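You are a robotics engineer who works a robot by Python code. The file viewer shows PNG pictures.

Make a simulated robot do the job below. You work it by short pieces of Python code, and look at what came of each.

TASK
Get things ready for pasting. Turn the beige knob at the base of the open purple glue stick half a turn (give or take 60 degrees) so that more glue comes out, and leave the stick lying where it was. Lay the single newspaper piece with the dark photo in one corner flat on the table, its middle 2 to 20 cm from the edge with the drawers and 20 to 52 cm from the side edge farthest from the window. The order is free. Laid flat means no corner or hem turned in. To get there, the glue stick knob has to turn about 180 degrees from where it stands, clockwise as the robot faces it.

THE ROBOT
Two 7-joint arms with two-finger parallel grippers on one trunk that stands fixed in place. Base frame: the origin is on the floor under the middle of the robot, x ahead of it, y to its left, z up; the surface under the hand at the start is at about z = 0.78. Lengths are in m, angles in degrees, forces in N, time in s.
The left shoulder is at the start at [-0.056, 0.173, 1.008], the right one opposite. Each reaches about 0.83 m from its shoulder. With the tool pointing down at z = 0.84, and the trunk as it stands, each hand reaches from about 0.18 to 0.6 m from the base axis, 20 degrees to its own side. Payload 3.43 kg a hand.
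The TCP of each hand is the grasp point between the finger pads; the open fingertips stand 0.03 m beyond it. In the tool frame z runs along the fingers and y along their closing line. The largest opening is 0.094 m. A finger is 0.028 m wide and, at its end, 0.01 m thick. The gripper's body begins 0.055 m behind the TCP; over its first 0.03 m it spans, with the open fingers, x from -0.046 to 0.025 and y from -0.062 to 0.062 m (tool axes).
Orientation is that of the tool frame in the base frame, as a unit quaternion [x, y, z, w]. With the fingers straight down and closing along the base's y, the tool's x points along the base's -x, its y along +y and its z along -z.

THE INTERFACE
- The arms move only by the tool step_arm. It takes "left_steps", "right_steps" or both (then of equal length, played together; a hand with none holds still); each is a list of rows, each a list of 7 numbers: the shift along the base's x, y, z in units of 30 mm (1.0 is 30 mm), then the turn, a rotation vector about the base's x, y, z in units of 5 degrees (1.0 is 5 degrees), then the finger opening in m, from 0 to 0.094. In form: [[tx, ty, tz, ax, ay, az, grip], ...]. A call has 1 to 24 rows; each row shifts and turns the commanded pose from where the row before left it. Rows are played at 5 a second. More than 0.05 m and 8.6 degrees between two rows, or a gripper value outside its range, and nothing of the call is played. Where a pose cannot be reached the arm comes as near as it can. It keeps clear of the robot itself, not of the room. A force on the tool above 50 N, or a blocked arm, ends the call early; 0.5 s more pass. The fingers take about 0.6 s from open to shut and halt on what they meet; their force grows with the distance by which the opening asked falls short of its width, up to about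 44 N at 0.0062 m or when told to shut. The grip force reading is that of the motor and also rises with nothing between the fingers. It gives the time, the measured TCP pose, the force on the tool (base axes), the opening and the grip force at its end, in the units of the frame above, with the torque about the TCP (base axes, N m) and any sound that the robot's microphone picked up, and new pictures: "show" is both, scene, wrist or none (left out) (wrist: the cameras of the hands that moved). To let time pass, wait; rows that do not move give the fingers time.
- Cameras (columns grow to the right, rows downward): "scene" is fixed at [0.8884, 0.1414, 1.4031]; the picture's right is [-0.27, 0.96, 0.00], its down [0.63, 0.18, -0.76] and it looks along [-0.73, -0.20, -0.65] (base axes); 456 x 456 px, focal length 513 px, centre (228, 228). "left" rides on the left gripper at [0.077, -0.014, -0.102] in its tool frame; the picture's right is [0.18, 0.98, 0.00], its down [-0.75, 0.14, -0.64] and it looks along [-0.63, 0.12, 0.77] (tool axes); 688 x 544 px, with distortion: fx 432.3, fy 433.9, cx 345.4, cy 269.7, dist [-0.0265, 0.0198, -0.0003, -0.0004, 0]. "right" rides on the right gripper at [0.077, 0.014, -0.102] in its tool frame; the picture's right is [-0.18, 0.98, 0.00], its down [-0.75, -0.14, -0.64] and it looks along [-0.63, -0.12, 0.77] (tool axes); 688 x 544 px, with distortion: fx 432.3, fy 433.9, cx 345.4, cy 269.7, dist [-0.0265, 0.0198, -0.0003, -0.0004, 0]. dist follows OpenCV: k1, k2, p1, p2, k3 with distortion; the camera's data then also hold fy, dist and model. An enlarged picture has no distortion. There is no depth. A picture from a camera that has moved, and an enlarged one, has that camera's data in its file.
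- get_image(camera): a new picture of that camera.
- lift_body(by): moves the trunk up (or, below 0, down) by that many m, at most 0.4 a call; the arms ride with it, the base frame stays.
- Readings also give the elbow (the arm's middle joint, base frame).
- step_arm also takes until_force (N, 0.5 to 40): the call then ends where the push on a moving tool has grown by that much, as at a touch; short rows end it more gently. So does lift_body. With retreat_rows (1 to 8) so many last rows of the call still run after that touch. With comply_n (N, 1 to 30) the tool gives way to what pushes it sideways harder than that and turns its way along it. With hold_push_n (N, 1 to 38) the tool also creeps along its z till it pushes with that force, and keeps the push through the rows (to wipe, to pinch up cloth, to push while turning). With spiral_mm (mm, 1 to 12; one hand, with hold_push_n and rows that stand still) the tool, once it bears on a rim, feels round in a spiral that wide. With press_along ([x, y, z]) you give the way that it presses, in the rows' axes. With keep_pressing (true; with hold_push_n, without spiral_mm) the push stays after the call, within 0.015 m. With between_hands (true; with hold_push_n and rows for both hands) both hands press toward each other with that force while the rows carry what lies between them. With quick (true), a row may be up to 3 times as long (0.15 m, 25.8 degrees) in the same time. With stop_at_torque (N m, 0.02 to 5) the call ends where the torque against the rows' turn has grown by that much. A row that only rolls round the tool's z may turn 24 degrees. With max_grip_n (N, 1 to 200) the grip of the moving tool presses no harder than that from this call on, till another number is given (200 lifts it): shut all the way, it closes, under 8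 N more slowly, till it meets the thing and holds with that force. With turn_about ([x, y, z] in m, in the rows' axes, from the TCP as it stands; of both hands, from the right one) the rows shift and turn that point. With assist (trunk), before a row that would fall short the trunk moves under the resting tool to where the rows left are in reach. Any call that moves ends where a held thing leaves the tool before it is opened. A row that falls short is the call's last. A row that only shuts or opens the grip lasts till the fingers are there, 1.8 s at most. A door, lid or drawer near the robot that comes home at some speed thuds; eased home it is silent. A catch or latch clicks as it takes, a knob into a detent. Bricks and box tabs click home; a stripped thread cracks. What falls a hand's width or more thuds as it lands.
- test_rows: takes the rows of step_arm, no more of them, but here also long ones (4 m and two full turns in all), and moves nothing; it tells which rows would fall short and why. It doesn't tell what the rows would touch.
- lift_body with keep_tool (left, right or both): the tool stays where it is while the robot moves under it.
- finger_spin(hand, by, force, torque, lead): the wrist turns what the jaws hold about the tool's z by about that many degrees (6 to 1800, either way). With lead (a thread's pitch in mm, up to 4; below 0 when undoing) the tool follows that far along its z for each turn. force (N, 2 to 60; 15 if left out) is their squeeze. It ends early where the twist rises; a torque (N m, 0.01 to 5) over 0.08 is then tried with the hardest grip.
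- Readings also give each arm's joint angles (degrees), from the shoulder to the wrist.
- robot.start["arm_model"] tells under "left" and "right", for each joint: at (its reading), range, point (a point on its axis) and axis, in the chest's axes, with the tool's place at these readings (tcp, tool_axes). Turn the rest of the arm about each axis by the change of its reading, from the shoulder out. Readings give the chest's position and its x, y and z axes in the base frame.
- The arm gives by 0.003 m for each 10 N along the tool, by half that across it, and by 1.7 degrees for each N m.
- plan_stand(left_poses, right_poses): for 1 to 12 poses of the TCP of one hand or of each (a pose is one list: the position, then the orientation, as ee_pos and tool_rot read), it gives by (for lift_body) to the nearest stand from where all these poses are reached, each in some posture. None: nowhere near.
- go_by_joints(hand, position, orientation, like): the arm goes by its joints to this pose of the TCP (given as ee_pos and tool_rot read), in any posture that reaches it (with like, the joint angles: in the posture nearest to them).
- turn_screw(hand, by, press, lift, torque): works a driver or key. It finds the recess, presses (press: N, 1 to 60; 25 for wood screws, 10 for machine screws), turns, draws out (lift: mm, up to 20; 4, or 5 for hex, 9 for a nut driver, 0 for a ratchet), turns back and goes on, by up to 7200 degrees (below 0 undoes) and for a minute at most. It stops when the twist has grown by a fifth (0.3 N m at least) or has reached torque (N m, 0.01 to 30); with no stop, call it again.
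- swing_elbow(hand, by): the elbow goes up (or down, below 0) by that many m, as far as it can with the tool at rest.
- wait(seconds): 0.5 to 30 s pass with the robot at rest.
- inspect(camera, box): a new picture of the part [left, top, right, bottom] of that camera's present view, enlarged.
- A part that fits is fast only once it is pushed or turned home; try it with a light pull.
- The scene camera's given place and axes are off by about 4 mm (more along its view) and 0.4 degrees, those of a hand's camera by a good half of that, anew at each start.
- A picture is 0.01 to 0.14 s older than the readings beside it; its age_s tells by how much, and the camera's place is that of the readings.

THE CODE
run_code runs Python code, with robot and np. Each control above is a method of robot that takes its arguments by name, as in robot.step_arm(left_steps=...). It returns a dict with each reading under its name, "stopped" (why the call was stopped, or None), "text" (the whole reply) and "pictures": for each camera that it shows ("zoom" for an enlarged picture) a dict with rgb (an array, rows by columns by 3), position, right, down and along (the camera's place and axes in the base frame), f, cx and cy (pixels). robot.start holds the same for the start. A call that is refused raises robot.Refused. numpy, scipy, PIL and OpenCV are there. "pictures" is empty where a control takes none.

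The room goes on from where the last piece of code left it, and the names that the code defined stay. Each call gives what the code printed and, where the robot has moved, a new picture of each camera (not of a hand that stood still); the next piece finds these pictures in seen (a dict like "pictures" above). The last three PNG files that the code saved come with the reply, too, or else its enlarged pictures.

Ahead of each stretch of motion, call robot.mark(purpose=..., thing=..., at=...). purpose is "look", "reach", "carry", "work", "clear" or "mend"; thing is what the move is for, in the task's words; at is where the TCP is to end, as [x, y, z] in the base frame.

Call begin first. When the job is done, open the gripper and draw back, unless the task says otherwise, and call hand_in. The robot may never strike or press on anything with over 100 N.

Request:
begin()

```text
The code runs in /workdir/runs/start0.
time_s: 0.0
left_ee_pos: [0.3573, 0.0658, 1.0594]
left_tool_rot: [0.001, 1.0, 0.0, -0.001]
left_force: [-0.1, 0.3, 0.0]
left_ft_torque: [0.0, 0.0, -0.01]
left_opening: 0.0939
left_gripper_force: 0.0
left_joint angles: [-32.0, 17.5, -3.8, 87.3, -20.6, 78.3, 31.8]
left_elbow: [0.0983, 0.2122, 1.2906]
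right_ee_pos: [0.3317, -0.273, 1.088]
right_tool_rot: [0.0, 1.0, 0.0, 0.0]
right_force: [0.4, 0.5, 0.2]
right_ft_torque: [0.03, -0.02, 0.01]
right_opening: 0.094
right_gripper_force: 0.0
right_joint angles: [8.4, 1.9, 12.5, 89.4, -21.0, 82.2, 4.3]
right_elbow: [0.0318, -0.2829, 1.3004]
trunk travel left (down, up): [-0.284, 0.051]
chest position: [-0.0853, 0.0002, 1.0113]
chest axes: [[0.9903, -0.0002, -0.1391], [0.0002, 1.0, 0.0], [0.1391, 0.0, 0.9903]]
at 0 s; pictures: scene, right, left
```

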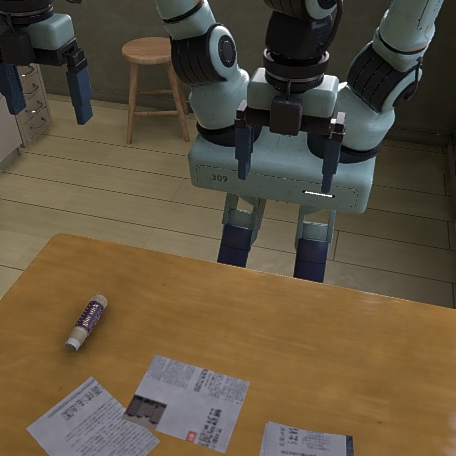

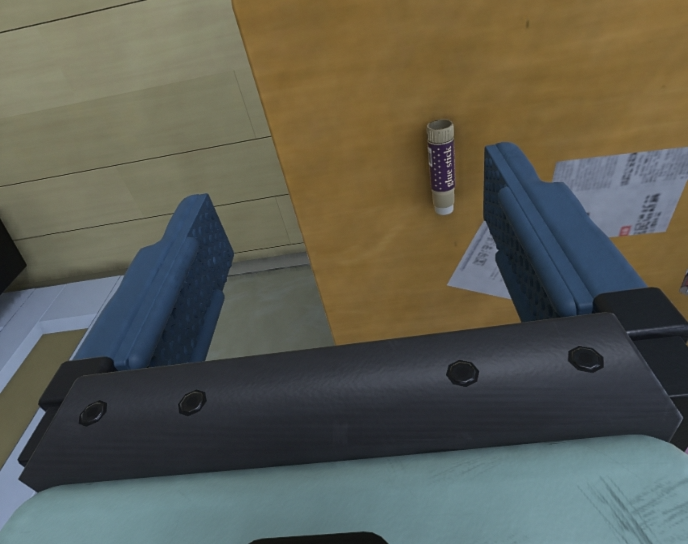

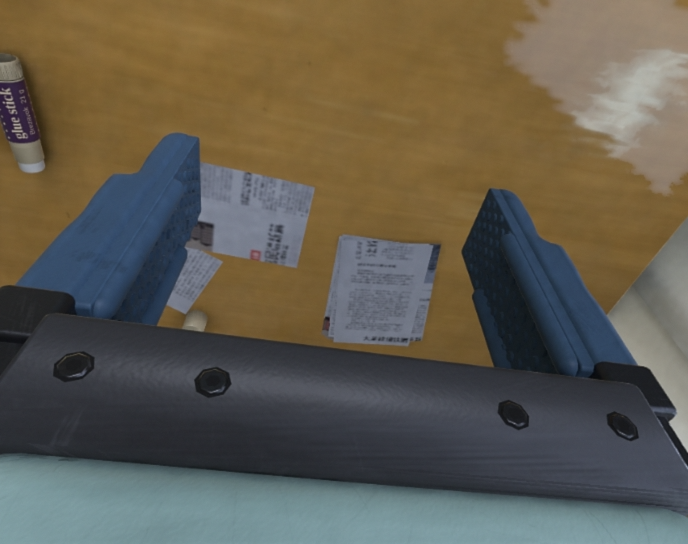

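```python
import json
print(robot.start.keys())
print(robot.start['text'])
print(robot.start['arm_model'])
for k,p in robot.start['pictures'].items():
    print(k,{a:b for a,b in p.items() if a!='rgb'})
from PIL import Image
def save(p,name):
    Image.fromarray(p['rgb'].astype(np.uint8)).save(name)
z1=robot.inspect(camera='scene',box=[40,275,140,375]); save(z1['pictures']['zoom'],'z1.png')
z2=robot.inspect(camera='scene',box=[10,320,270,456]); save(z2['pictures']['zoom'],'z2.png')
z3=robot.inspect(camera='right',box=[380,105,500,225]); save(z3['pictures']['zoom'],'z3.png')
print({a:b for a,b in z1['pictures']['zoom'].items() if a!='rgb'}, z1['pictures']['zoom']['rgb'].shape)
```

```text
dict_keys(['stopped', 'text', 'time_s', 'left_ee_pos', 'left_tool_rot', 'left_force', 'left_ft_torque', 'left_opening', 'left_gripper_force', 'left_joint angles', 'left_elbow', 'right_ee_pos', 'right_tool_rot', 'right_force', 'right_ft_torque', 'right_opening', 'right_gripper_force', 'right_joint angles', 'right_elbow', 'trunk travel left (down, up)', 'chest position', 'chest axes', 'pictures', 'arm_model'])
time_s: 0.0
left_ee_pos: [0.3573, 0.0658, 1.0594]
left_tool_rot: [0.001, 1.0, 0.0, -0.001]
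left_force: [-0.1, 0.3, 0.0]
left_ft_torque: [0.0, 0.0, -0.01]
left_opening: 0.0939
left_gripper_force: 0.0
left_joint angles: [-32.0, 17.5, -3.8, 87.3, -20.6, 78.3, 31.8]
left_elbow: [0.0983, 0.2122, 1.2906]
right_ee_pos: [0.3317, -0.273, 1.088]
right_tool_rot: [0.0, 1.0, 0.0, 0.0]
right_force: [0.4, 0.5, 0.2]
right_ft_torque: [0.03, -0.02, 0.01]
right_opening: 0.094
right_gripper_force: 0.0
right_joint angles: [8.4, 1.9, 12.5, 89.4, -21.0, 82.2, 4.3]
right_elbow: [0.0318, -0.2829, 1.3004]
trunk travel left (down, up): [-0.284, 0.051]
chest position: [-0.0853, 0.0002, 1.0113]
chest axes: [[0.9903, -0.0002, -0.1391], [0.0002, 1.0, 0.0], [0.1391, 0.0, 0.9903]]
{'left': {'at': [-32.02, 17.52, -3.79, 87.33, -20.61, 78.33, 31.79], 'range': [[-129.0, 129.0], [-84.0, 118.0], [-147.0, 147.0], [2.0, 147.0], [-164.0, 164.0], [-115.0, 115.0], [-172.0, 172.0]], 'point': [[0.03, 0.1192, -0.1485], [0.03, 0.1734, 0.0], [0.0547, 0.1906, 0.0919], [0.1422, 0.2119, 0.3019], [0.231, 0.1699, 0.3278], [0.4036, 0.0656, 0.3108], [0.4133, 0.0655, 0.2415]], 'axis': [[0.0, 0.3429, 0.9394], [0.5303, 0.7964, -0.2907], [-0.2553, -0.177, -0.9505], [0.4757, 0.8329, -0.2828], [-0.8528, 0.5155, 0.0839], [0.5212, 0.8504, 0.0716], [-0.1388, 0.0016, 0.9903]], 'slides': [False, False, False, False, False, False, False], 'tcp': [0.4321, 0.0653, 0.1078], 'tool_axes': [[-0.9903, -0.0008, -0.1388], [-0.0006, 1.0, -0.0017], [0.1388, -0.0016, -0.9903]]}, 'right': {'at': [8.45, 1.95, 12.51, 89.37, -21.0, 82.21, 4.3], 'range': [[-129.0, 129.0], [-84.0, 118.0], [-147.0, 147.0], [2.0, 147.0], [-164.0, 164.0], [-115.0, 115.0], [-172.0, 172.0]], 'point': [[0.03, -0.1192, -0.1485], [0.03, -0.1734, 0.0], [0.0333, -0.207, 0.0906], [0.0762, -0.2827, 0.3019], [0.172, -0.288, 0.3355], [0.3738, -0.273, 0.3362], [0.3836, -0.273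, 0.2668]], 'axis': [[0.0, 0.3429, -0.9394], [0.1469, 0.9292, 0.3392], [0.0336, -0.3474, 0.9371], [-0.0706, 0.9345, 0.349], [0.9973, 0.0741, 0.0034], [-0.0741, 0.9972, -0.0101], [0.1394, 0.0003, -0.9903]], 'slides': [False, False, False, False, False, False, False], 'tcp': [0.4024, -0.2729, 0.1332], 'tool_axes': [[-0.9903, 0.0002, -0.1394], [0.0001, 1.0, 0.0003], [0.1394, 0.0003, -0.9903]]}}
scene {'position': array([0.8884, 0.1414, 1.4031]), 'right': array([-0.2704,  0.9627,  0.    ]), 'down': array([ 0.628 ,  0.1764, -0.7579]), 'along': array([-0.7297, -0.205 , -0.6523]), 'f': 512.6, 'cx': 228.0, 'cy': 228.0, 'age_s': 0.053}
right {'position': array([ 0.2567, -0.2595,  1.1879]), 'right': array([1.845e-01, 9.828e-01, 9.000e-04]), 'down': array([ 0.7537, -0.142 ,  0.6416]), 'along': array([ 0.6308, -0.1176, -0.767 ]), 'f': 432.3, 'cx': 345.4, 'cy': 269.7, 'fy': 433.9, 'dist': array([-0.0265,  0.0198, -0.0003, -0.0004,  0.    ]), 'model': 'radial', 'age_s': 0.024}
left {'position': array([0.2807, 0.0509, 1.1614]), 'right': array([-0.1837,  0.983 , -0.0016]), 'down': array([0.7534, 0.1419, 0.642 ]), 'along': array([ 0.6313,  0.1167, -0.7667]), 'f': 432.3, 'cx': 345.4, 'cy': 269.7, 'fy': 433.9, 'dist': array([-0.0265,  0.0198, -0.0003, -0.0004,  0.    ]), 'model': 'radial', 'age_s': 0.05}
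{'position': array([0.8884, 0.1414, 1.4031]), 'right': array([-0.2704,  0.9627,  0.    ]), 'down': array([ 0.628 ,  0.1764, -0.7579]), 'along': array([-0.7297, -0.205 , -0.6523]), 'f': 2337.3, 'cx': 857.3, 'cy': -214.3, 'age_s': 0.054} (456, 456, 3)
at 5 s; pictures: z1.png, z2.png, z3.png
```

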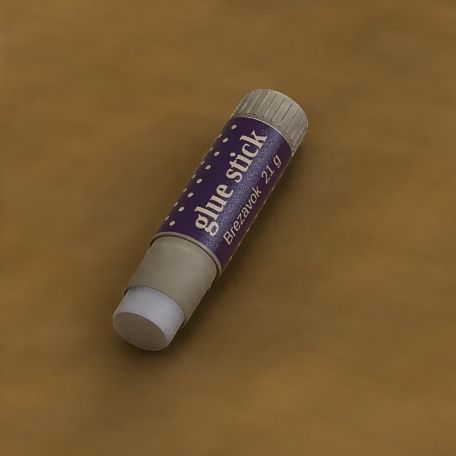

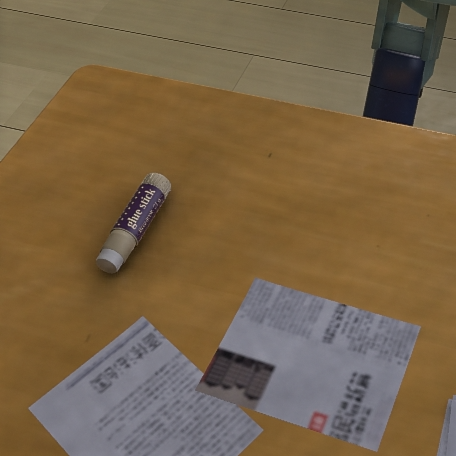

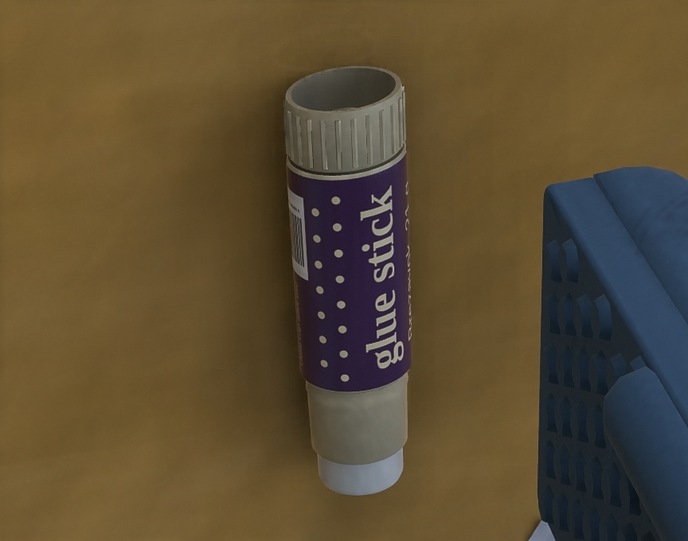

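```python
import cv2
from scipy.spatial.transform import Rotation as Rot
def ray(p,u,v):
    if p.get('dist') is not None:
        K=np.array([[p['f'],0,p['cx']],[0,p.get('fy',p['f']),p['cy']],[0,0,1]])
        xy=cv2.undistortPoints(np.array([[[u,v]]],float),K,np.array(p['dist'],float))[0,0]
    else:
        xy=[(u-p['cx'])/p['f'],(v-p['cy'])/p.get('fy',p['f'])]
    d=p['right']*xy[0]+p['down']*xy[1]+p['along']
    return np.array(p['position']),d/np.linalg.norm(d)
def onz(p,u,v,z=0.78):
    o,d=ray(p,u,v); return o+d*(z-o[2])/d[2]
def proj(p,X):
    d=np.array(X)-p['position']; z=d@p['along']; x=d@p['right']/z; y=d@p['down']/z
    if p.get('dist') is not None:
        k=p['dist']; r2=x*x+y*y; s=1+k[0]*r2+k[1]*r2*r2
        x,y=x*s+2*k[2]*x*y+k[3]*(r2+2*x*x), y*s+k[2]*(r2+2*y*y)+2*k[3]*x*y
    return np.array([p['f']*x+p['cx'],p.get('fy',p['f'])*y+p['cy']])
def tri(*rays):
    A=np.zeros((3,3));b=np.zeros(3)
    for o,d in rays:
        M=np.eye(3)-np.outer(d,d);A+=M;b+=M@o
    X=np.linalg.solve(A,b)
    return X,[float(np.linalg.norm(np.cross(X-o,d))) for o,d in rays]
np.set_printoptions(precision=4,suppress=True,linewidth=150)
S=robot.start['pictures']
for uv in [(0,299),(54,235),(62,233),(220,263),(455,309)]: print('scene',uv,onz(S['scene'],*uv))
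for uv in [(232,0),(335,344)]: print('right',uv,onz(S['right'],*uv))
for uv in [(610,312),(687,218)]: print('left',uv,onz(S['left'],*uv))
for uv in [(156,354),(250,381),(226,453),(122,417),(92,376),(27,428),(160,441),(267,422),(352,436)]: print('paper scene',uv,onz(S['scene'],*uv))
for uv in [(314,186),(297,267),(341,235),(440,244),(420,341),(323,339),(195,320)]: print('left',uv,onz(S['left'],*uv))
print(tri(ray(S['scene'],250,381),ray(S['left'],314,186)))
print(tri(ray(S['scene'],226,453),ray(S['left'],297,267),ray(S['right'],666,232)))
z1=robot.inspect(camera='right',box=[0,200,344,472]); save(z1['pictures']['zoom'],'z1.png')
z2=robot.inspect(camera='left',box=[444,150,688,420]); save(z2['pictures']['zoom'],'z2.png')
z3=robot.inspect(camera='scene',box=[0,0,228,228]); save(z3['pictures']['zoom'],'z3.png')
```

```text
scene (0, 299) [ 0.4585 -0.3595  0.78  ]
scene (54, 235) [ 0.2966 -0.3564  0.78  ]
scene (62, 233) [ 0.2877 -0.3451  0.78  ]
scene (220, 263) [ 0.2843 -0.0427  0.78  ]
scene (455, 309) [0.2829 0.3425 0.78  ]
right (232, 0) [ 0.2952 -0.3601  0.78  ]
right (335, 344) [ 0.7257 -0.3623  0.78  ]
left (610, 312) [0.6012 0.45   0.78  ]
left (687, 218) [0.4586 0.4499 0.78  ]
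paper scene (156, 354) [ 0.4891 -0.0792  0.78  ]
paper scene (250, 381) [0.4956 0.0626 0.78  ]
paper scene (226, 453) [0.6018 0.0583 0.78  ]
paper scene (122, 417) [ 0.5927 -0.0853  0.78  ]
paper scene (92, 376) [ 0.5475 -0.1515  0.78  ]
paper scene (27, 428) [ 0.6395 -0.1962  0.78  ]
paper scene (160, 441) [ 0.6095 -0.0257  0.78  ]
paper scene (267, 422) [0.5483 0.0983 0.78  ]
paper scene (352, 436) [0.5377 0.206  0.78  ]
left (314, 186) [0.4945 0.0585 0.78  ]
left (297, 267) [0.6011 0.0537 0.78  ]
left (341, 235) [0.5478 0.0954 0.78  ]
left (440, 244) [0.5395 0.2043 0.78  ]
left (420, 341) [0.698  0.2297 0.78  ]
left (323, 339) [0.718  0.1017 0.78  ]
left (195, 320) [ 0.7126 -0.0648  0.78  ]
(array([0.4949, 0.0605, 0.7787]), [0.001968518944703703, 0.001968518944703676])
(array([0.6031, 0.0551, 0.7794]), [0.0034656917454676953, 0.0017942576963695606, 0.0029670765074424127])
at 9 s; pictures: z1.png, z2.png, z3.png
```

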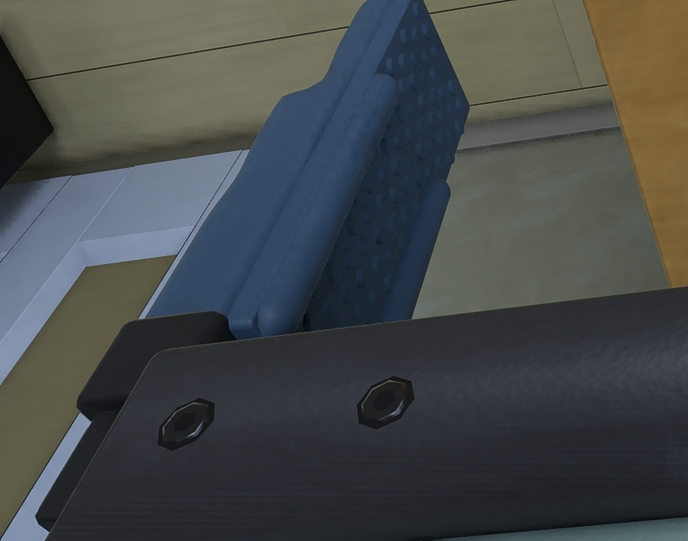

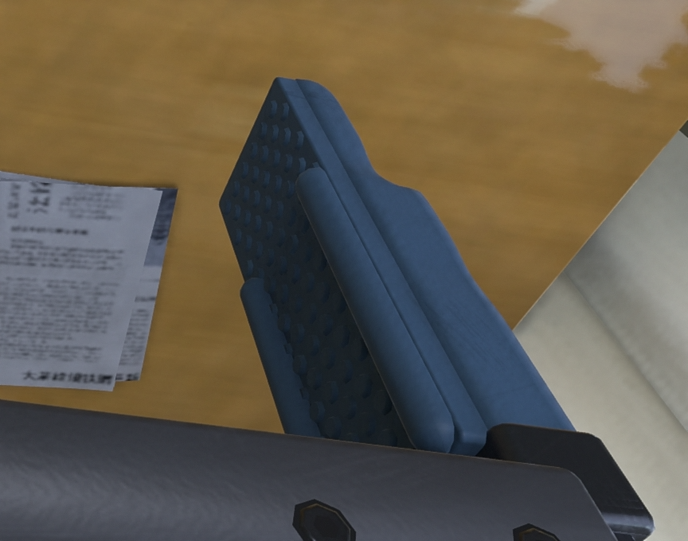

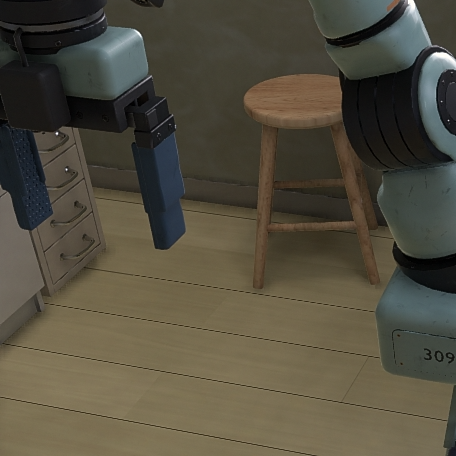

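```python
zs=robot.inspect(camera='scene',box=[48,285,124,361])['pictures']['zoom']
zr=robot.inspect(camera='right',box=[370,112,510,222])['pictures']['zoom']
zl=robot.inspect(camera='left',box=[0,45,170,180])['pictures']['zoom']
def up(p,name,s=2):
    im=cv2.resize(p['rgb'].astype(np.uint8),None,fx=s,fy=s,interpolation=cv2.INTER_CUBIC)
    Image.fromarray(im).save(name)
up(zs,'z1.png',2);up(zr,'z2.png',1);up(zl,'z3.png',1)
for z in (zs,zr,zl): print({a:b for a,b in z.items() if a!='rgb'},z['rgb'].shape)
print('wall base',onz(S['right'],270,258,0), onz(S['right'],60,283,0))
o,d=ray(S['left'],630,95); print('glare',onz(S['left'],630,95),d*[1,1,-1])
```

```text
{'position': array([0.8884, 0.1414, 1.4031]), 'right': array([-0.2704,  0.9627,  0.    ]), 'down': array([ 0.628 ,  0.1764, -0.7579]), 'along': array([-0.7297, -0.205 , -0.6523]), 'f': 3075.4, 'cx': 1080.0, 'cy': -342.0, 'age_s': 0.035} (456, 456, 3)
{'position': array([ 0.2568, -0.2595,  1.1879]), 'right': array([0.1843, 0.9829, 0.0009]), 'down': array([ 0.7537, -0.1419,  0.6416]), 'along': array([ 0.6308, -0.1175, -0.767 ]), 'f': 2109.8, 'cx': -120.4, 'cy': 772.1, 'age_s': 0.04} (541, 688, 3)
{'position': array([0.2807, 0.0509, 1.1614]), 'right': array([-0.1839,  0.983 , -0.0017]), 'down': array([0.7534, 0.1421, 0.642 ]), 'along': array([ 0.6312,  0.1168, -0.7668]), 'f': 1723.1, 'cx': 1388.6, 'cy': 899.0, 'age_s': 0.033} (541, 688, 3)
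wall base [ 1.1324 -0.6915  0.    ] [ 1.1011 -1.4915  0.    ]
glare [0.3561 0.3151 0.78  ] [0.1603 0.562  0.8114]
at 12 s; pictures: z1.png, z2.png, z3.png
```

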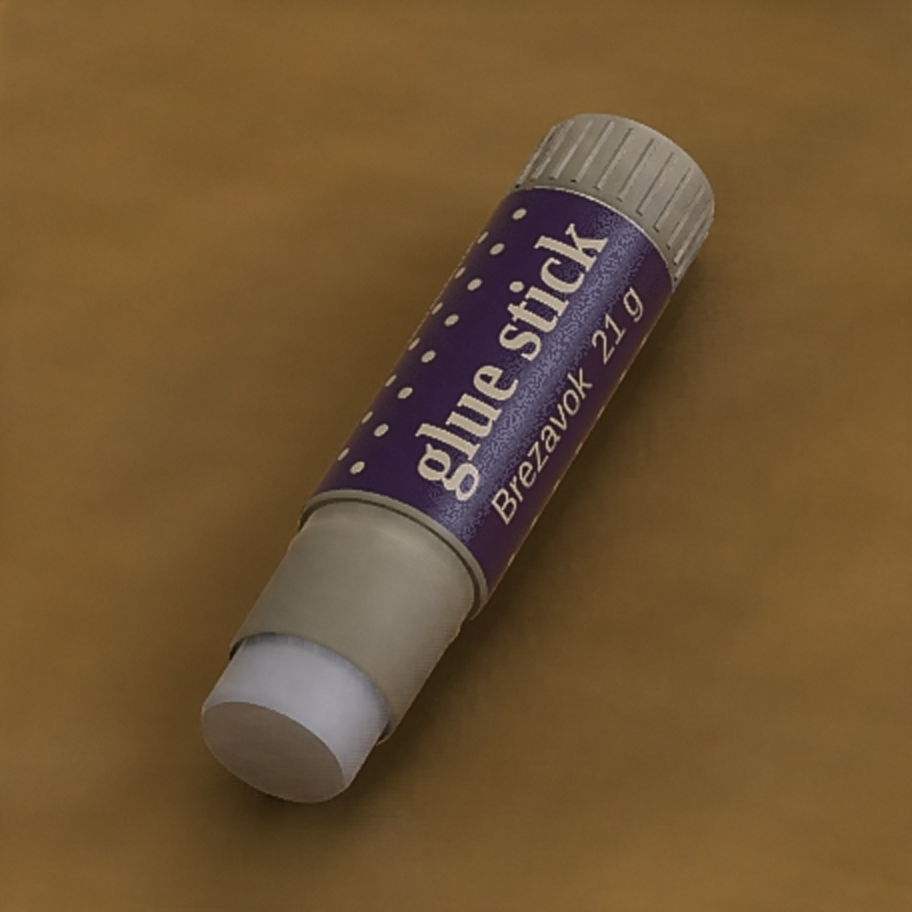

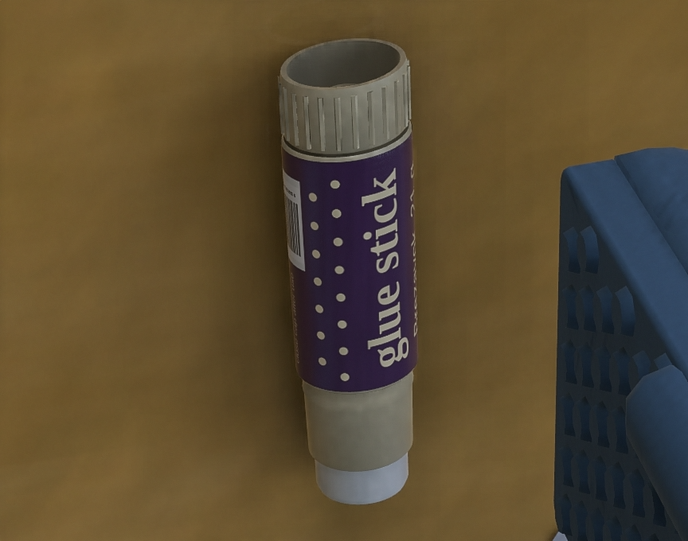

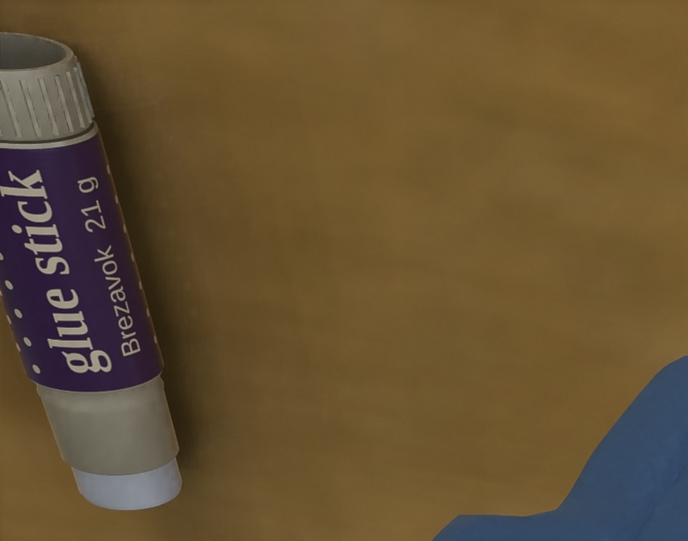

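```python
a=robot.inspect(camera='scene',box=[105,380,181,456])['pictures']['zoom'];up(a,'p1.png',2)
b=robot.inspect(camera='left',box=[150,150,450,360])['pictures']['zoom'];up(b,'p2.png',1.5)
c=robot.inspect(camera='left',box=[150,200,265,291])['pictures']['zoom'];up(c,'p3.png',1)
```

```text
at 12 s; pictures: p1.png, p2.png, p3.png
```

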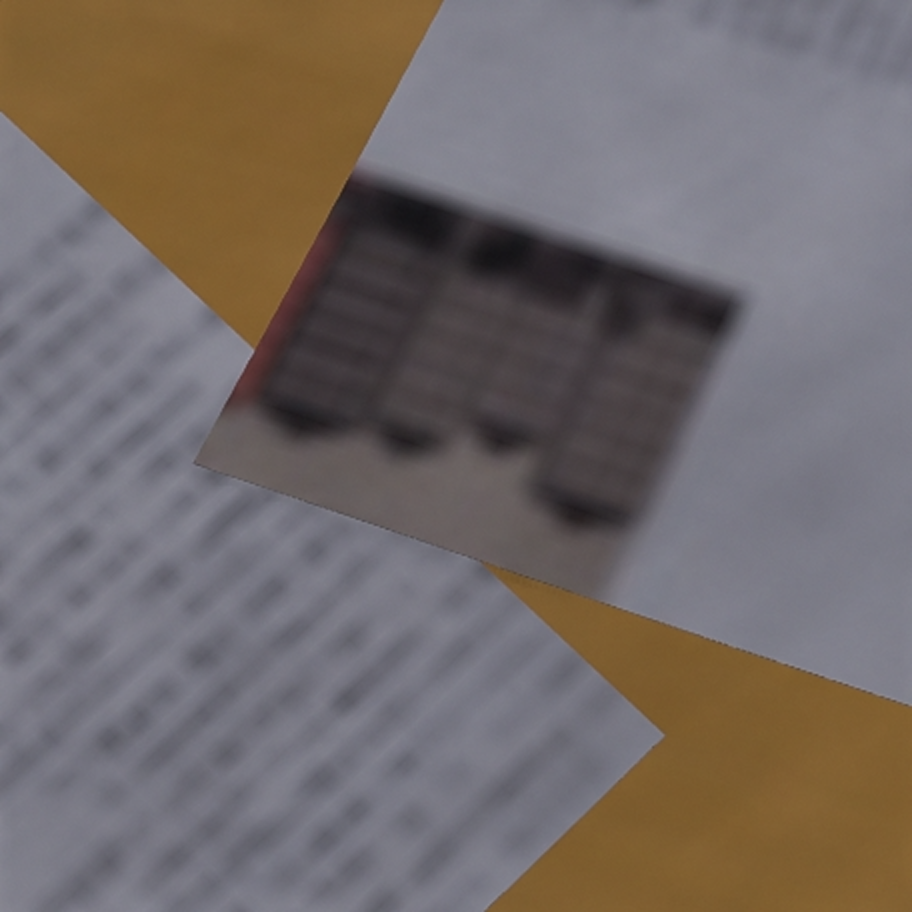

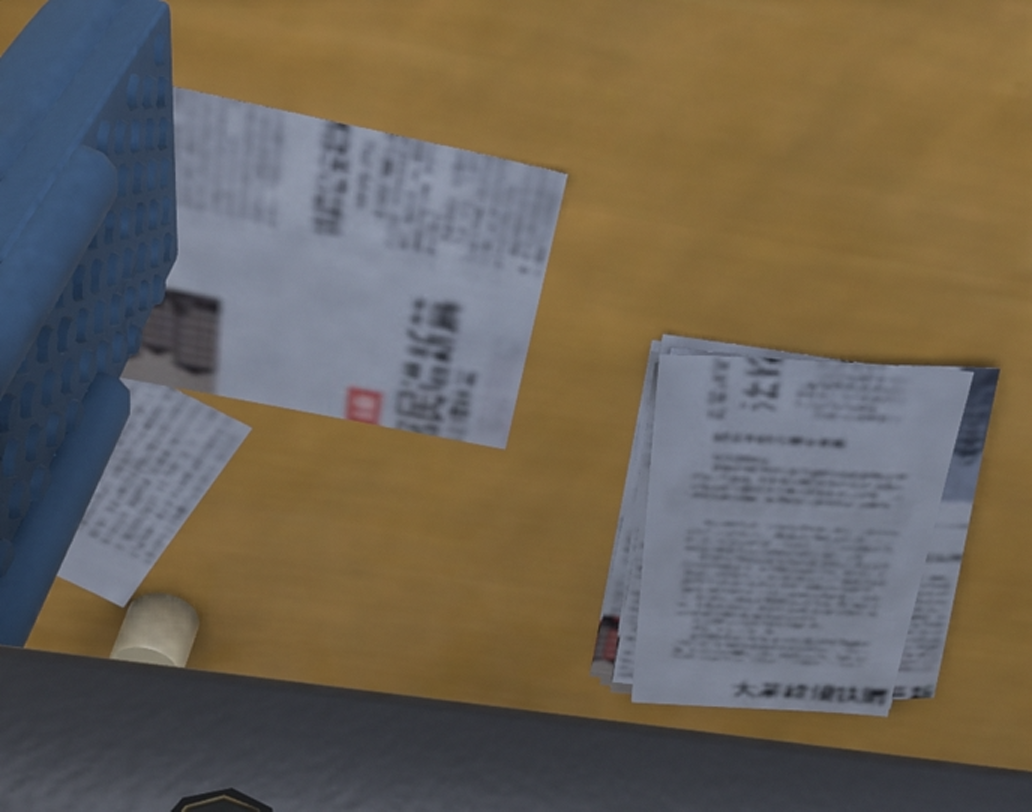

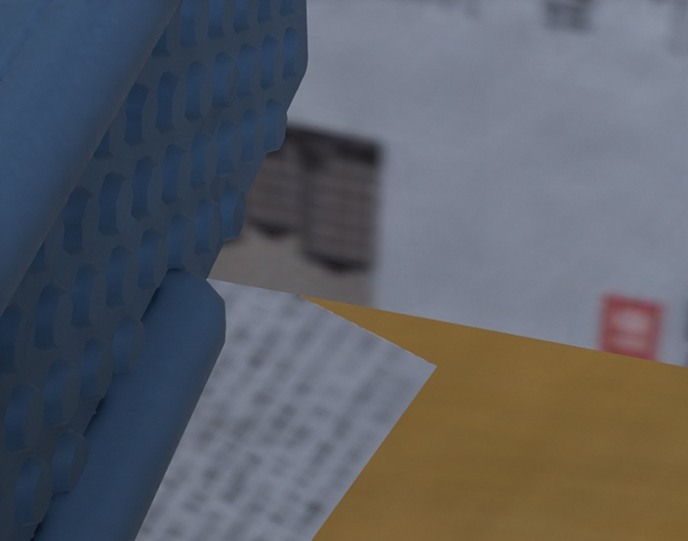

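```python
ds=[(357,467),(381,430),(404,393),(428,356),(451,320),(474,284),(497,249),(519,213)]
dr=[(345,377),(344,351),(342,324),(341,297),(339,270),(338,241),(336,213),(335,184)]
dl=[(36,369),(27,342),(18,314),(9,286)]
for i in range(8):
    rs=[ray(zs,ds[i][0]/2,ds[i][1]/2),ray(zr,*dr[i])]
    if i<4: rs.append(ray(zl,*dl[i])); print('   RL',tri(*rs[1:]))
    print(tri(*rs))
for zc in (0.792,0.793,0.794):
    print(zc,'knob end',onz(zr,343,63,zc),'tip',onz(zs,273/2,752/2,zc))
o=zr['position'];P=onz(zr,345,110,0.793); 
a=ray(zr,280,120)[1];b=ray(zr,411,105)[1];print('dia',np.arccos(a@b)*np.linalg.norm(P-o))
```

```text
RL (array([ 0.4818, -0.2057,  0.8085]), [0.001574446895161329, 0.0015744468951613445])
(array([ 0.4844, -0.2052,  0.8036]), [0.003293765504874861, 0.0018982259154966656, 0.0036092928219671363])
   RL (array([ 0.4757, -0.2057,  0.8086]), [0.00158960051050796, 0.001589600510507924])
(array([ 0.4783, -0.2052,  0.8036]), [0.0033209111360472062, 0.0019038743131672788, 0.0036687426316512604])
   RL (array([ 0.4697, -0.2057,  0.8084]), [0.0015879810651929836, 0.001587981065193153])
(array([ 0.4722, -0.2053,  0.8035]), [0.0032854220063959706, 0.0018904451420128634, 0.0036331691532613493])
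   RL (array([ 0.4637, -0.2057,  0.8085]), [0.001590768265977435, 0.0015907682659774924])
(array([ 0.4661, -0.2052,  0.8035]), [0.003293341547958379, 0.0018874423056824778, 0.0036268686136344914])
(array([ 0.4618, -0.2035,  0.8026]), [0.0016609989667743677, 0.0016609989667742823])
(array([ 0.4556, -0.2035,  0.8025]), [0.0015842182699789408, 0.0015842182699788644])
(array([ 0.4496, -0.2035,  0.8024]), [0.0016803442907843832, 0.0016803442907841945])
(array([ 0.4435, -0.2034,  0.8026]), [0.001634804450509752, 0.001634804450509722])
0.792 knob end [ 0.4252 -0.2006  0.792 ] tip [ 0.5198 -0.197   0.792 ]
0.793 knob end [ 0.4248 -0.2008  0.793 ] tip [ 0.5204 -0.1964  0.793 ]
0.794 knob end [ 0.4244 -0.2009  0.794 ] tip [ 0.521  -0.1959  0.794 ]
dia 0.024760480101215687
at 12 s; pictures: none, as the robot has not moved
```

```python
last=robot.start
def pose(h,r=None):
    r=r or last
    return np.array(r[h+'_ee_pos'],float),Rot.from_quat(r[h+'_tool_rot'])
def prof(n):
    t=np.linspace(0,1,n+1); return t*t*(3-2*t)
def mkrows(p0,R0,p1,R1,g0,g1,n=None,via=None,rs=(0,1)):
    p0=np.array(p0,float);p1=np.array(p1,float)
    rv=(R1*R0.inv()).as_rotvec()
    def build(n):
        s=prof(n)
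        if via is None: P=p0+np.outer(s,p1-p0)
        else:
            c=[p0]+[np.array(v,float) for v in via]+[p1]; m=len(c)-1
            from math import comb
            P=sum(comb(m,k)*np.outer(s**k*(1-s)**(m-k),c[k]) for k in range(m+1))
        sr=np.clip((s-rs[0])/(rs[1]-rs[0]),0,1)
        return [list((P[i+1]-P[i])/0.03)+list(np.degrees(rv)*(sr[i+1]-sr[i])/5)+[float(g0+(g1-g0)*s[i+1])] for i in range(n)]
    if n: return build(n)
    for n in range(2,25):
        a=np.array(build(n))
        if np.linalg.norm(a[:,:3],axis=1).max()*0.03<0.042 and np.linalg.norm(a[:,3:6],axis=1).max()*5<8.3: break
    return a.tolist()
RD=Rot.from_quat([0,1,0,0])
AM=robot.start['arm_model']
def fk(h,q,r=None):
    r=r or last
    m=AM[h];R=np.eye(3);t=np.zeros(3);pts=[]
    for i in range(7):
        a=np.array(m['axis'][i]);p=np.array(m['point'][i])
        pts.append(R@p+t)
        Ri=Rot.from_rotvec(a/np.linalg.norm(a)*np.radians(q[i]-m['at'][i])).as_matrix()
        t=t+R@(p-Ri@p);R=R@Ri
    C=np.array(r['chest axes']).T;c=np.array(r['chest position'])
    return C@(R@np.array(m['tcp'])+t)+c,Rot.from_matrix(C@R@np.array(m['tool_axes']).T),[C@p+c for p in pts]
from scipy.optimize import least_squares
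def ik(h,p,R,q0):
    rg=np.array(AM[h]['range'])
    def f(q):
        a,b,_=fk(h,q); return np.r_[(a-p)*1000,np.degrees((b*R.inv()).as_rotvec())*5,(q-q0)*0.02]
    s=least_squares(f,np.clip(q0,rg[:,0]+1,rg[:,1]-1),bounds=(rg[:,0],rg[:,1])); return s.x,np.abs(s.fun[:6]).max()
def meet(K,yaw,tilt):
    # K: knob end; stick axis (knob->tip) yawed, tip down by tilt
    M=Rot.from_euler('z',yaw,degrees=True)*Rot.from_euler('y',tilt,degrees=True)
    ax=M.apply([1,0,0]);RR=M*RD
    pR=np.array(K)-RR.apply([0.047,0,0.021])
    tx=M.apply([0,-1,0]);RL=Rot.from_matrix(np.c_[tx,np.cross(ax,tx),ax])
    return pR,RR,np.array(K)-ax*0.019,RL,ax
for K,yaw,tilt in [((0.42,-0.1,0.96),-90,30),((0.42,-0.1,0.96),-75,30),((0.43,-0.1,0.96),-60,30),((0.43,-0.1,0.96),-75,15),((0.43,-0.1,0.96),-75,45),((0.45,-0.12,0.96),-45,30),((0.45,-0.12,0.96),-60,45)]:
    pR,RR,pL,RL,ax=meet(K,yaw,tilt)
    qr,er=ik('right',pR,RR,np.array(last['right_joint angles']));ql,el=ik('left',pL,RL,np.array(last['left_joint angles']))
    print(K,yaw,tilt,'\n R',qr.round(0),round(er,2),'\n L',ql.round(0),round(el,2))
    t=robot.test_rows(left_steps=mkrows(*pose('left'),pL-ax*0.03,RL,.05,.05,n=16),right_steps=mkrows(*pose('right'),pR,RR,.05,.05,n=16))
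    print('  ',t['text'][:400])
```

```text
(0.42, -0.1, 0.96) -90 30 
 R [ 3. 24.  3. 87. 10. 62. 81.] 0.01 
 L [ 7. 39. 32. 91. 27. 41. -8.] 0.01
   every row is in reach
(0.42, -0.1, 0.96) -75 30 
 R [ 3. 31.  5. 75.  7. 74. 72.] 0.0 
 L [ 21.  40.  52. 104.   6.  18.  16.] 0.02
   every row is in reach
(0.43, -0.1, 0.96) -60 30 
 R [ 2. 42.  7. 57.  1. 89. 63.] 0.01 
 L [-35.  28. -18. 112. 100.  28. -47.] 0.04
   every row is in reach
(0.43, -0.1, 0.96) -75 15 
 R [-5. 30.  1. 74. -7. 73. 82.] 0.01 
 L [ -9.  34.   2. 105.  88.  46. -54.] 0.03
   every row is in reach
(0.43, -0.1, 0.96) -75 45 
 R [11. 38.  9. 68. 17. 81. 65.] 0.01 
 L [-9. 31. 18. 94. 13. 31. 21.] 0.01
   every row is in reach
(0.45, -0.12, 0.96) -45 30 
 R [ -1.  63.   7.  15.  -4. 115.  49.] 3.74 
 L [-19.  29.  10. 112.  -2. -14.  61.] 0.01
   right hand would fall short: row 15 (row 15: joint 6 at its end (1 is at the shoulder); short by 0.004 m and 1.0 degrees; the last pose is in reach with the trunk moved by 0.05 m; with assist the robot looks for a place from which the rows are in reach)
(0.45, -0.12, 0.96) -60 45 
 R [  9.  58.  16.  29.   6. 108.  62.] 0.05 
 L [-20.  31.   9.  96.   5.  19.  44.] 0.01
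   every row is in reach
at 12 s; pictures: scene
```

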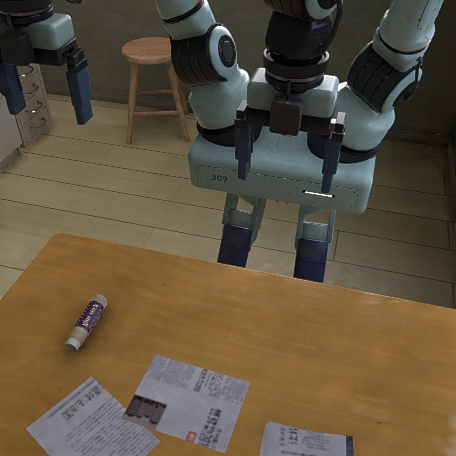

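```python
def go(**k):
    global last
    last=robot.step_arm(**k); print(last['text']); return last
tgt=[0.517,-0.011,0.820]
rows=mkrows(*pose('left'),tgt,RD,0.094,0.07,via=[[0.50,-0.003,0.95]])
print(len(rows),robot.test_rows(left_steps=rows)['text'])
robot.mark(purpose='reach',thing='newspaper piece with the dark photo',at=[0.517,-0.011,0.81])
go(left_steps=rows);
```

```text
11 every row is in reach
time_s: 14.3
left_ee_pos: [0.5171, -0.0117, 0.82]
left_tool_rot: [0.0, 1.0, 0.0, 0.0]
left_force: [-0.2, -0.1, -0.8]
left_ft_torque: [-0.01, -0.02, -0.01]
left_opening: 0.0707
left_gripper_force: 0.0
left_joint angles: [-21.6, 66.6, -4.4, 43.6, -18.6, 69.8, 25.0]
left_elbow: [0.2487, 0.0999, 1.0951]
right_ee_pos: [0.3317, -0.273, 1.088]
right_tool_rot: [0.0, 1.0, 0.0, 0.0]
right_force: [-0.3, 0.3, 0.5]
right_ft_torque: [-0.02, -0.01, 0.0]
right_opening: 0.094
right_gripper_force: 0.0
right_joint angles: [8.5, 1.9, 12.5, 89.4, -21.0, 82.2, 4.3]
right_elbow: [0.0318, -0.2829, 1.3004]
left joints allow a turn about the tool's z of: [210.0, -160.0]
trunk travel left (down, up): [-0.284, 0.051]
chest position: [-0.0853, 0.0002, 1.0113]
chest axes: [[0.9903, 0.0, -0.1391], [0.0, 1.0, 0.0], [0.1391, 0.0, 0.9903]]
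at 14 s; pictures: scene, left
```

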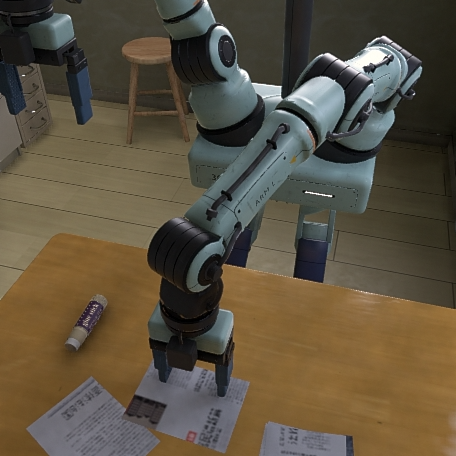

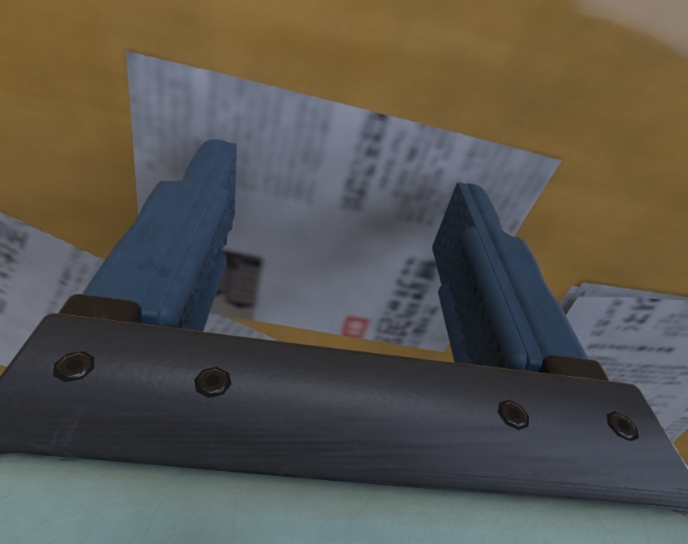

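```python
print(onz(seen['left'],127,52),onz(seen['left'],560,160),tri(ray(seen['left'],560,160),ray(S['left'],314,186),ray(S['scene'],250,381)))
go(left_steps=[[0,0,-0.003/0.03,0,0,0,0.07]]*6,until_force=2.5);
```

```text
[ 0.4849 -0.0839  0.78  ] [0.4928 0.0622 0.78  ] (array([0.4941, 0.0612, 0.7793]), [0.001779552959857806, 0.00267266293967983, 0.001600221628976994])
time_s: 19.7
left_ee_pos: [0.518, -0.0122, 0.8107]
left_tool_rot: [-0.002, 1.0, -0.001, 0.002]
left_force: [0.2, -0.5, 0.1]
left_ft_torque: [0.02, 0.01, 0.01]
left_opening: 0.0696
left_gripper_force: 0.0
left_joint angles: [-21.5, 67.4, -4.5, 43.5, -18.6, 69.0, 25.2]
left_elbow: [0.2485, 0.1015, 1.0907]
right_ee_pos: [0.3315, -0.273, 1.0879]
right_tool_rot: [0.0, 1.0, 0.0, 0.0]
right_force: [-0.6, 0.5, 0.4]
right_ft_torque: [0.02, -0.01, -0.01]
right_opening: 0.094
right_gripper_force: 0.2
right_joint angles: [8.5, 1.9, 12.5, 89.4, -21.0, 82.2, 4.3]
right_elbow: [0.0318, -0.2829, 1.3004]
left joints allow a turn about the tool's z of: [210.0, -160.0]
trunk travel left (down, up): [-0.284, 0.051]
chest position: [-0.0854, 0.0002, 1.0113]
chest axes: [[0.9903, 0.0, -0.1391], [0.0, 1.0, 0.0], [0.1391, 0.0, 0.9903]]
stopped in row 5 (left hand): the force on the tool changed by as much as was asked; the commanded pose now lies on the row's line, as far along as the tool got
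at 20 s; pictures: scene, left
```

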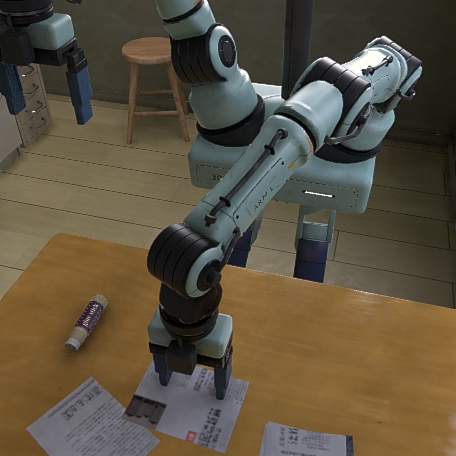

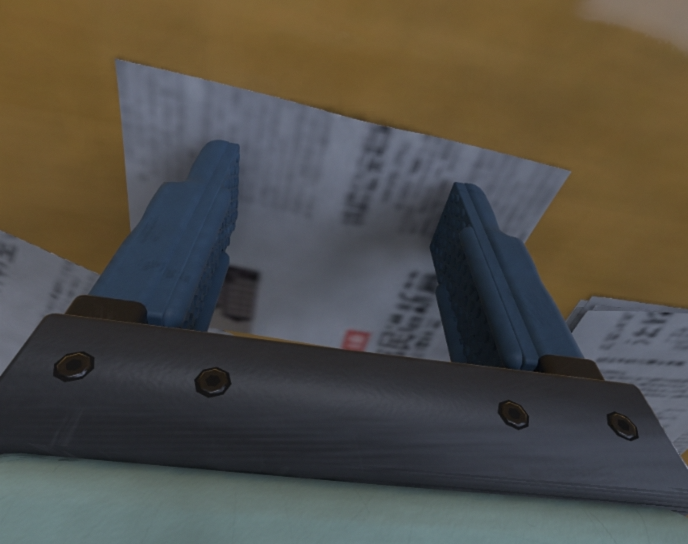

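```python
robot.mark(purpose='carry',thing='newspaper piece with the dark photo',at=[0.37,0.0,0.81])
d=np.array([-0.148,0.012,0]);u=d/np.linalg.norm(d)
steps=[0,0,0.002,0.005,0.008,0.01,0.01]
go(left_steps=[list(u*s/0.03)+[0,0,0,0.07] for s in steps],hold_push_n=4,keep_pressing=True);
```

```text
time_s: 22.3
left_ee_pos: [0.4835, -0.0098, 0.811]
left_tool_rot: [-0.001, 1.0, -0.001, 0.003]
left_force: [0.9, 0.0, 4.8]
left_still pressing with: 4
left_ft_torque: [0.04, 0.01, -0.02]
left_opening: 0.0691
left_gripper_force: 0.6
left_joint angles: [-23.4, 59.1, -5.6, 61.7, -19.6, 59.9, 29.2]
left_elbow: [0.239, 0.1137, 1.1355]
right_ee_pos: [0.3315, -0.273, 1.088]
right_tool_rot: [0.0, 1.0, 0.0, 0.0]
right_force: [0.4, 0.0, 0.3]
right_ft_torque: [-0.03, 0.04, 0.0]
right_opening: 0.094
right_gripper_force: 0.1
right_joint angles: [8.5, 1.9, 12.5, 89.4, -21.0, 82.2, 4.3]
right_elbow: [0.0318, -0.2829, 1.3004]
left joints allow a turn about the tool's z of: [220.0, -170.0]
trunk travel left (down, up): [-0.284, 0.051]
chest position: [-0.0854, 0.0002, 1.0113]
chest axes: [[0.9903, 0.0, -0.139], [0.0, 1.0, 0.0], [0.139, 0.0, 0.9903]]
at 22 s; pictures: scene, left
```

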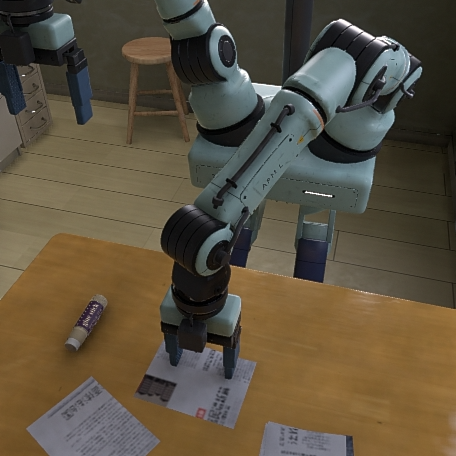

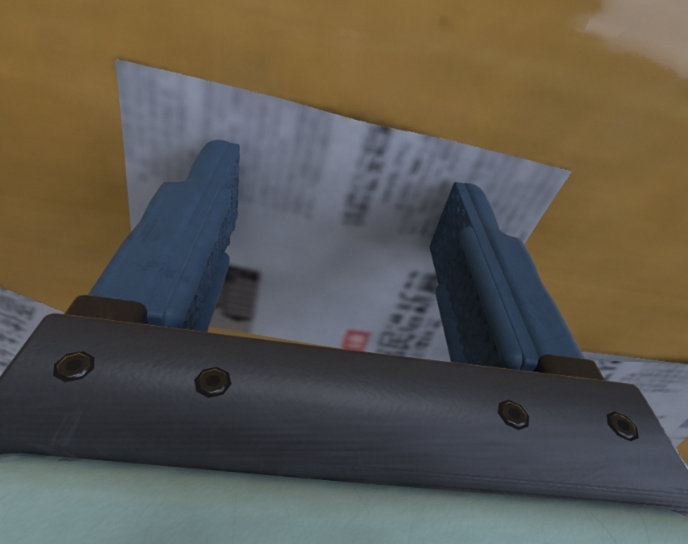

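```python
p,R=pose('left')
go(left_steps=mkrows(p,R,[0.37,0.0,p[2]],R,0.07,0.07,n=12),hold_push_n=4);
```

```text
time_s: 29.1
left_ee_pos: [0.3703, -0.0001, 0.8109]
left_tool_rot: [-0.001, 1.0, 0.0, 0.003]
left_force: [-0.1, -0.6, 4.3]
left_ft_torque: [0.04, 0.02, 0.01]
left_opening: 0.0691
left_gripper_force: 0.3
left_joint angles: [-31.0, 43.1, -9.6, 98.6, -23.1, 41.4, 40.3]
left_elbow: [0.1883, 0.1326, 1.2185]
right_ee_pos: [0.3316, -0.273, 1.0881]
right_tool_rot: [0.0, 1.0, 0.0, 0.0]
right_force: [0.4, 0.0, -0.2]
right_ft_torque: [0.01, -0.01, -0.01]
right_opening: 0.094
right_gripper_force: 0.0
right_joint angles: [8.5, 1.9, 12.5, 89.4, -21.0, 82.2, 4.3]
right_elbow: [0.0318, -0.2829, 1.3004]
left joints allow a turn about the tool's z of: [240.0, -200.0]
trunk travel left (down, up): [-0.284, 0.051]
chest position: [-0.0854, 0.0002, 1.0113]
chest axes: [[0.9903, 0.0, -0.139], [0.0, 1.0, 0.0], [0.139, 0.0, 0.9903]]
at 29 s; pictures: scene, left
```

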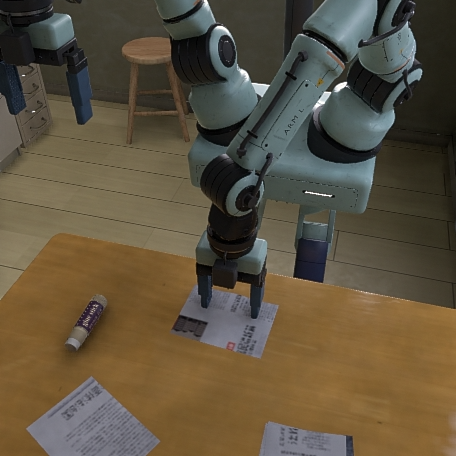

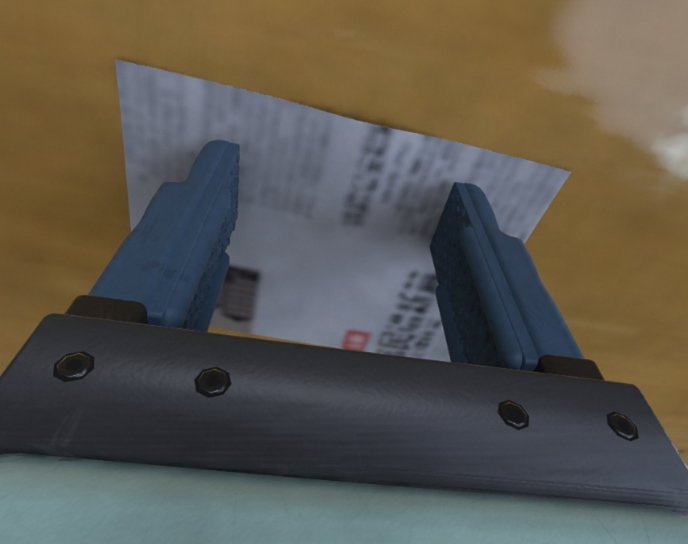

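```python
K=np.array([0.42,-0.11,0.95])
pR,RR,pL,RL0,ax=meet(K,-80,40)
RL=RL0*Rot.from_euler('z',-35,degrees=True)
pW=pL-ax*0.06
print(pR,pL,pW,ax)
print(ik('left',pW,RL,np.array(last['left_joint angles'])),ik('right',pR,RR,np.array(last['right_joint angles'])))
p,R=pose('left')
rows=mkrows(p,R,pW,RL,0.07,0.07,via=[p+[0,0,0.1]],rs=(0.12,1))
n=len(rows)
for i,r in enumerate(rows):
    if i>=4: r[6]=max(0.045,0.07-0.005*(i-3))
t=robot.test_rows(left_steps=rows);print(n,t['text'])
if 'every row' in t['text']:
    robot.mark(purpose='clear',thing='newspaper piece with the dark photo',at=pW.tolist())
    go(left_steps=rows)
```

```text
[ 0.4286 -0.1588  0.9359] [ 0.4175 -0.0957  0.9622] [ 0.4095 -0.0504  1.0008] [ 0.133  -0.7544 -0.6428]
(array([-8.3584, 24.7004, 11.491 , 97.9692, 31.3114, 39.075 , 35.2777]), np.float64(0.009629296535053108)) (array([10.4239, 32.2522,  6.2319, 77.9028, 16.5749, 72.7074, 66.7635]), np.float64(0.004787540708696231))
14 every row is in reach
time_s: 36.3
left_ee_pos: [0.4074, -0.0503, 0.9988]
left_tool_rot: [-0.346, 0.837, -0.414, -0.095]
left_force: [0.6, -0.5, -0.6]
left_ft_torque: [-0.02, -0.04, 0.0]
left_opening: 0.0445
left_gripper_force: 0.2
left_joint angles: [-6.7, 24.9, 13.1, 98.3, 31.0, 38.9, 35.1]
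left_elbow: [0.1448, 0.2454, 1.2529]
right_ee_pos: [0.3317, -0.273, 1.088]
right_tool_rot: [0.0, 1.0, 0.0, 0.0]
right_force: [0.4, 0.1, 0.9]
right_ft_torque: [-0.02, 0.0, -0.01]
right_opening: 0.094
right_gripper_force: 0.0
right_joint angles: [8.5, 1.9, 12.5, 89.4, -21.0, 82.2, 4.3]
right_elbow: [0.0318, -0.2829, 1.3004]
left joints allow a turn about the tool's z of: [280.0, -150.0]
trunk travel left (down, up): [-0.284, 0.051]
chest position: [-0.0853, 0.0002, 1.0113]
chest axes: [[0.9903, 0.0, -0.1391], [0.0, 1.0, 0.0], [0.1391, 0.0, 0.9903]]
at 36 s; pictures: scene, left
```

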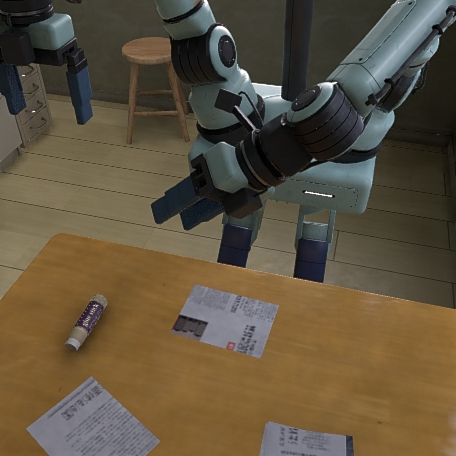

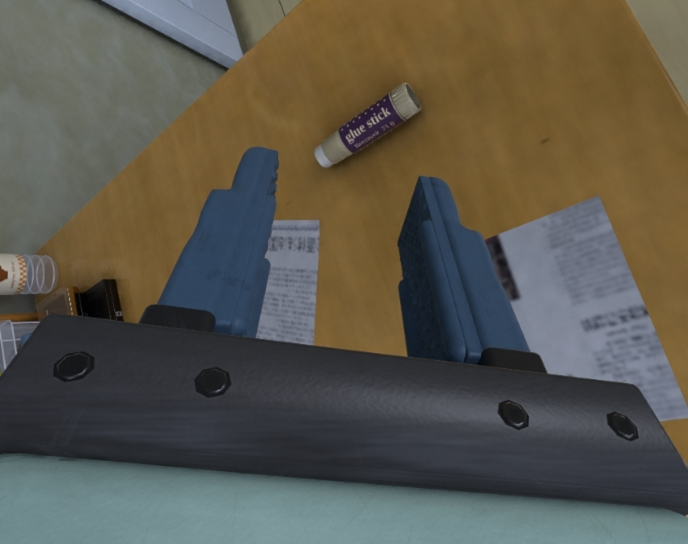

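```python
zl0=robot.inspect(camera='left',box=[300,70,440,180])['pictures']['zoom'];up(zl0,'z1.png',1.5)
print('far corner',onz(seen['left'],35,250))
print('paper',[onz(seen['scene'],*uv) for uv in [(196,284),(279,305),(261,358),(171,333)]])
tgt=[0.470,-0.201,0.855]
rows=mkrows(*pose('right'),tgt,RD,0.094,0.05,via=[[0.46,-0.21,0.97]])
t=robot.test_rows(right_steps=rows);print(len(rows),t['text'])
if 'every row' in t['text']:
    robot.mark(purpose='reach',thing='purple glue stick',at=[0.47,-0.201,0.813])
    go(right_steps=rows)
```

```text
far corner [ 1.0894 -0.3665  0.78  ]
paper [array([ 0.3423, -0.067 ,  0.78  ]), array([0.3498, 0.0741, 0.78  ]), array([0.4547, 0.0689, 0.78  ]), array([ 0.4478, -0.0715,  0.78  ])]
11 every row is in reach
time_s: 43.9
left_ee_pos: [0.4072, -0.0506, 0.9987]
left_tool_rot: [-0.346, 0.836, -0.415, -0.094]
left_force: [0.7, -0.6, -0.4]
left_ft_torque: [0.02, -0.01, 0.01]
left_opening: 0.0445
left_gripper_force: 0.1
left_joint angles: [-6.7, 25.0, 13.2, 98.3, 31.1, 38.9, 35.0]
left_elbow: [0.1448, 0.2454, 1.2529]
right_ee_pos: [0.4693, -0.202, 0.8537]
right_tool_rot: [0.001, 1.0, 0.002, 0.002]
right_force: [0.0, -0.3, -0.6]
right_ft_torque: [0.01, -0.02, 0.03]
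right_opening: 0.0509
right_gripper_force: 0.1
right_joint angles: [4.0, 39.4, 9.2, 77.7, -30.5, 59.3, 16.4]
right_elbow: [0.1995, -0.2611, 1.1832]
right joints allow a turn about the tool's z of: [210.0, -200.0]
trunk travel left (down, up): [-0.284, 0.051]
chest position: [-0.0853, 0.0002, 1.0113]
chest axes: [[0.9903, 0.0, -0.1391], [0.0, 1.0, 0.0], [0.1391, 0.0, 0.9903]]
at 44 s; pictures: scene, right, z1.png
```

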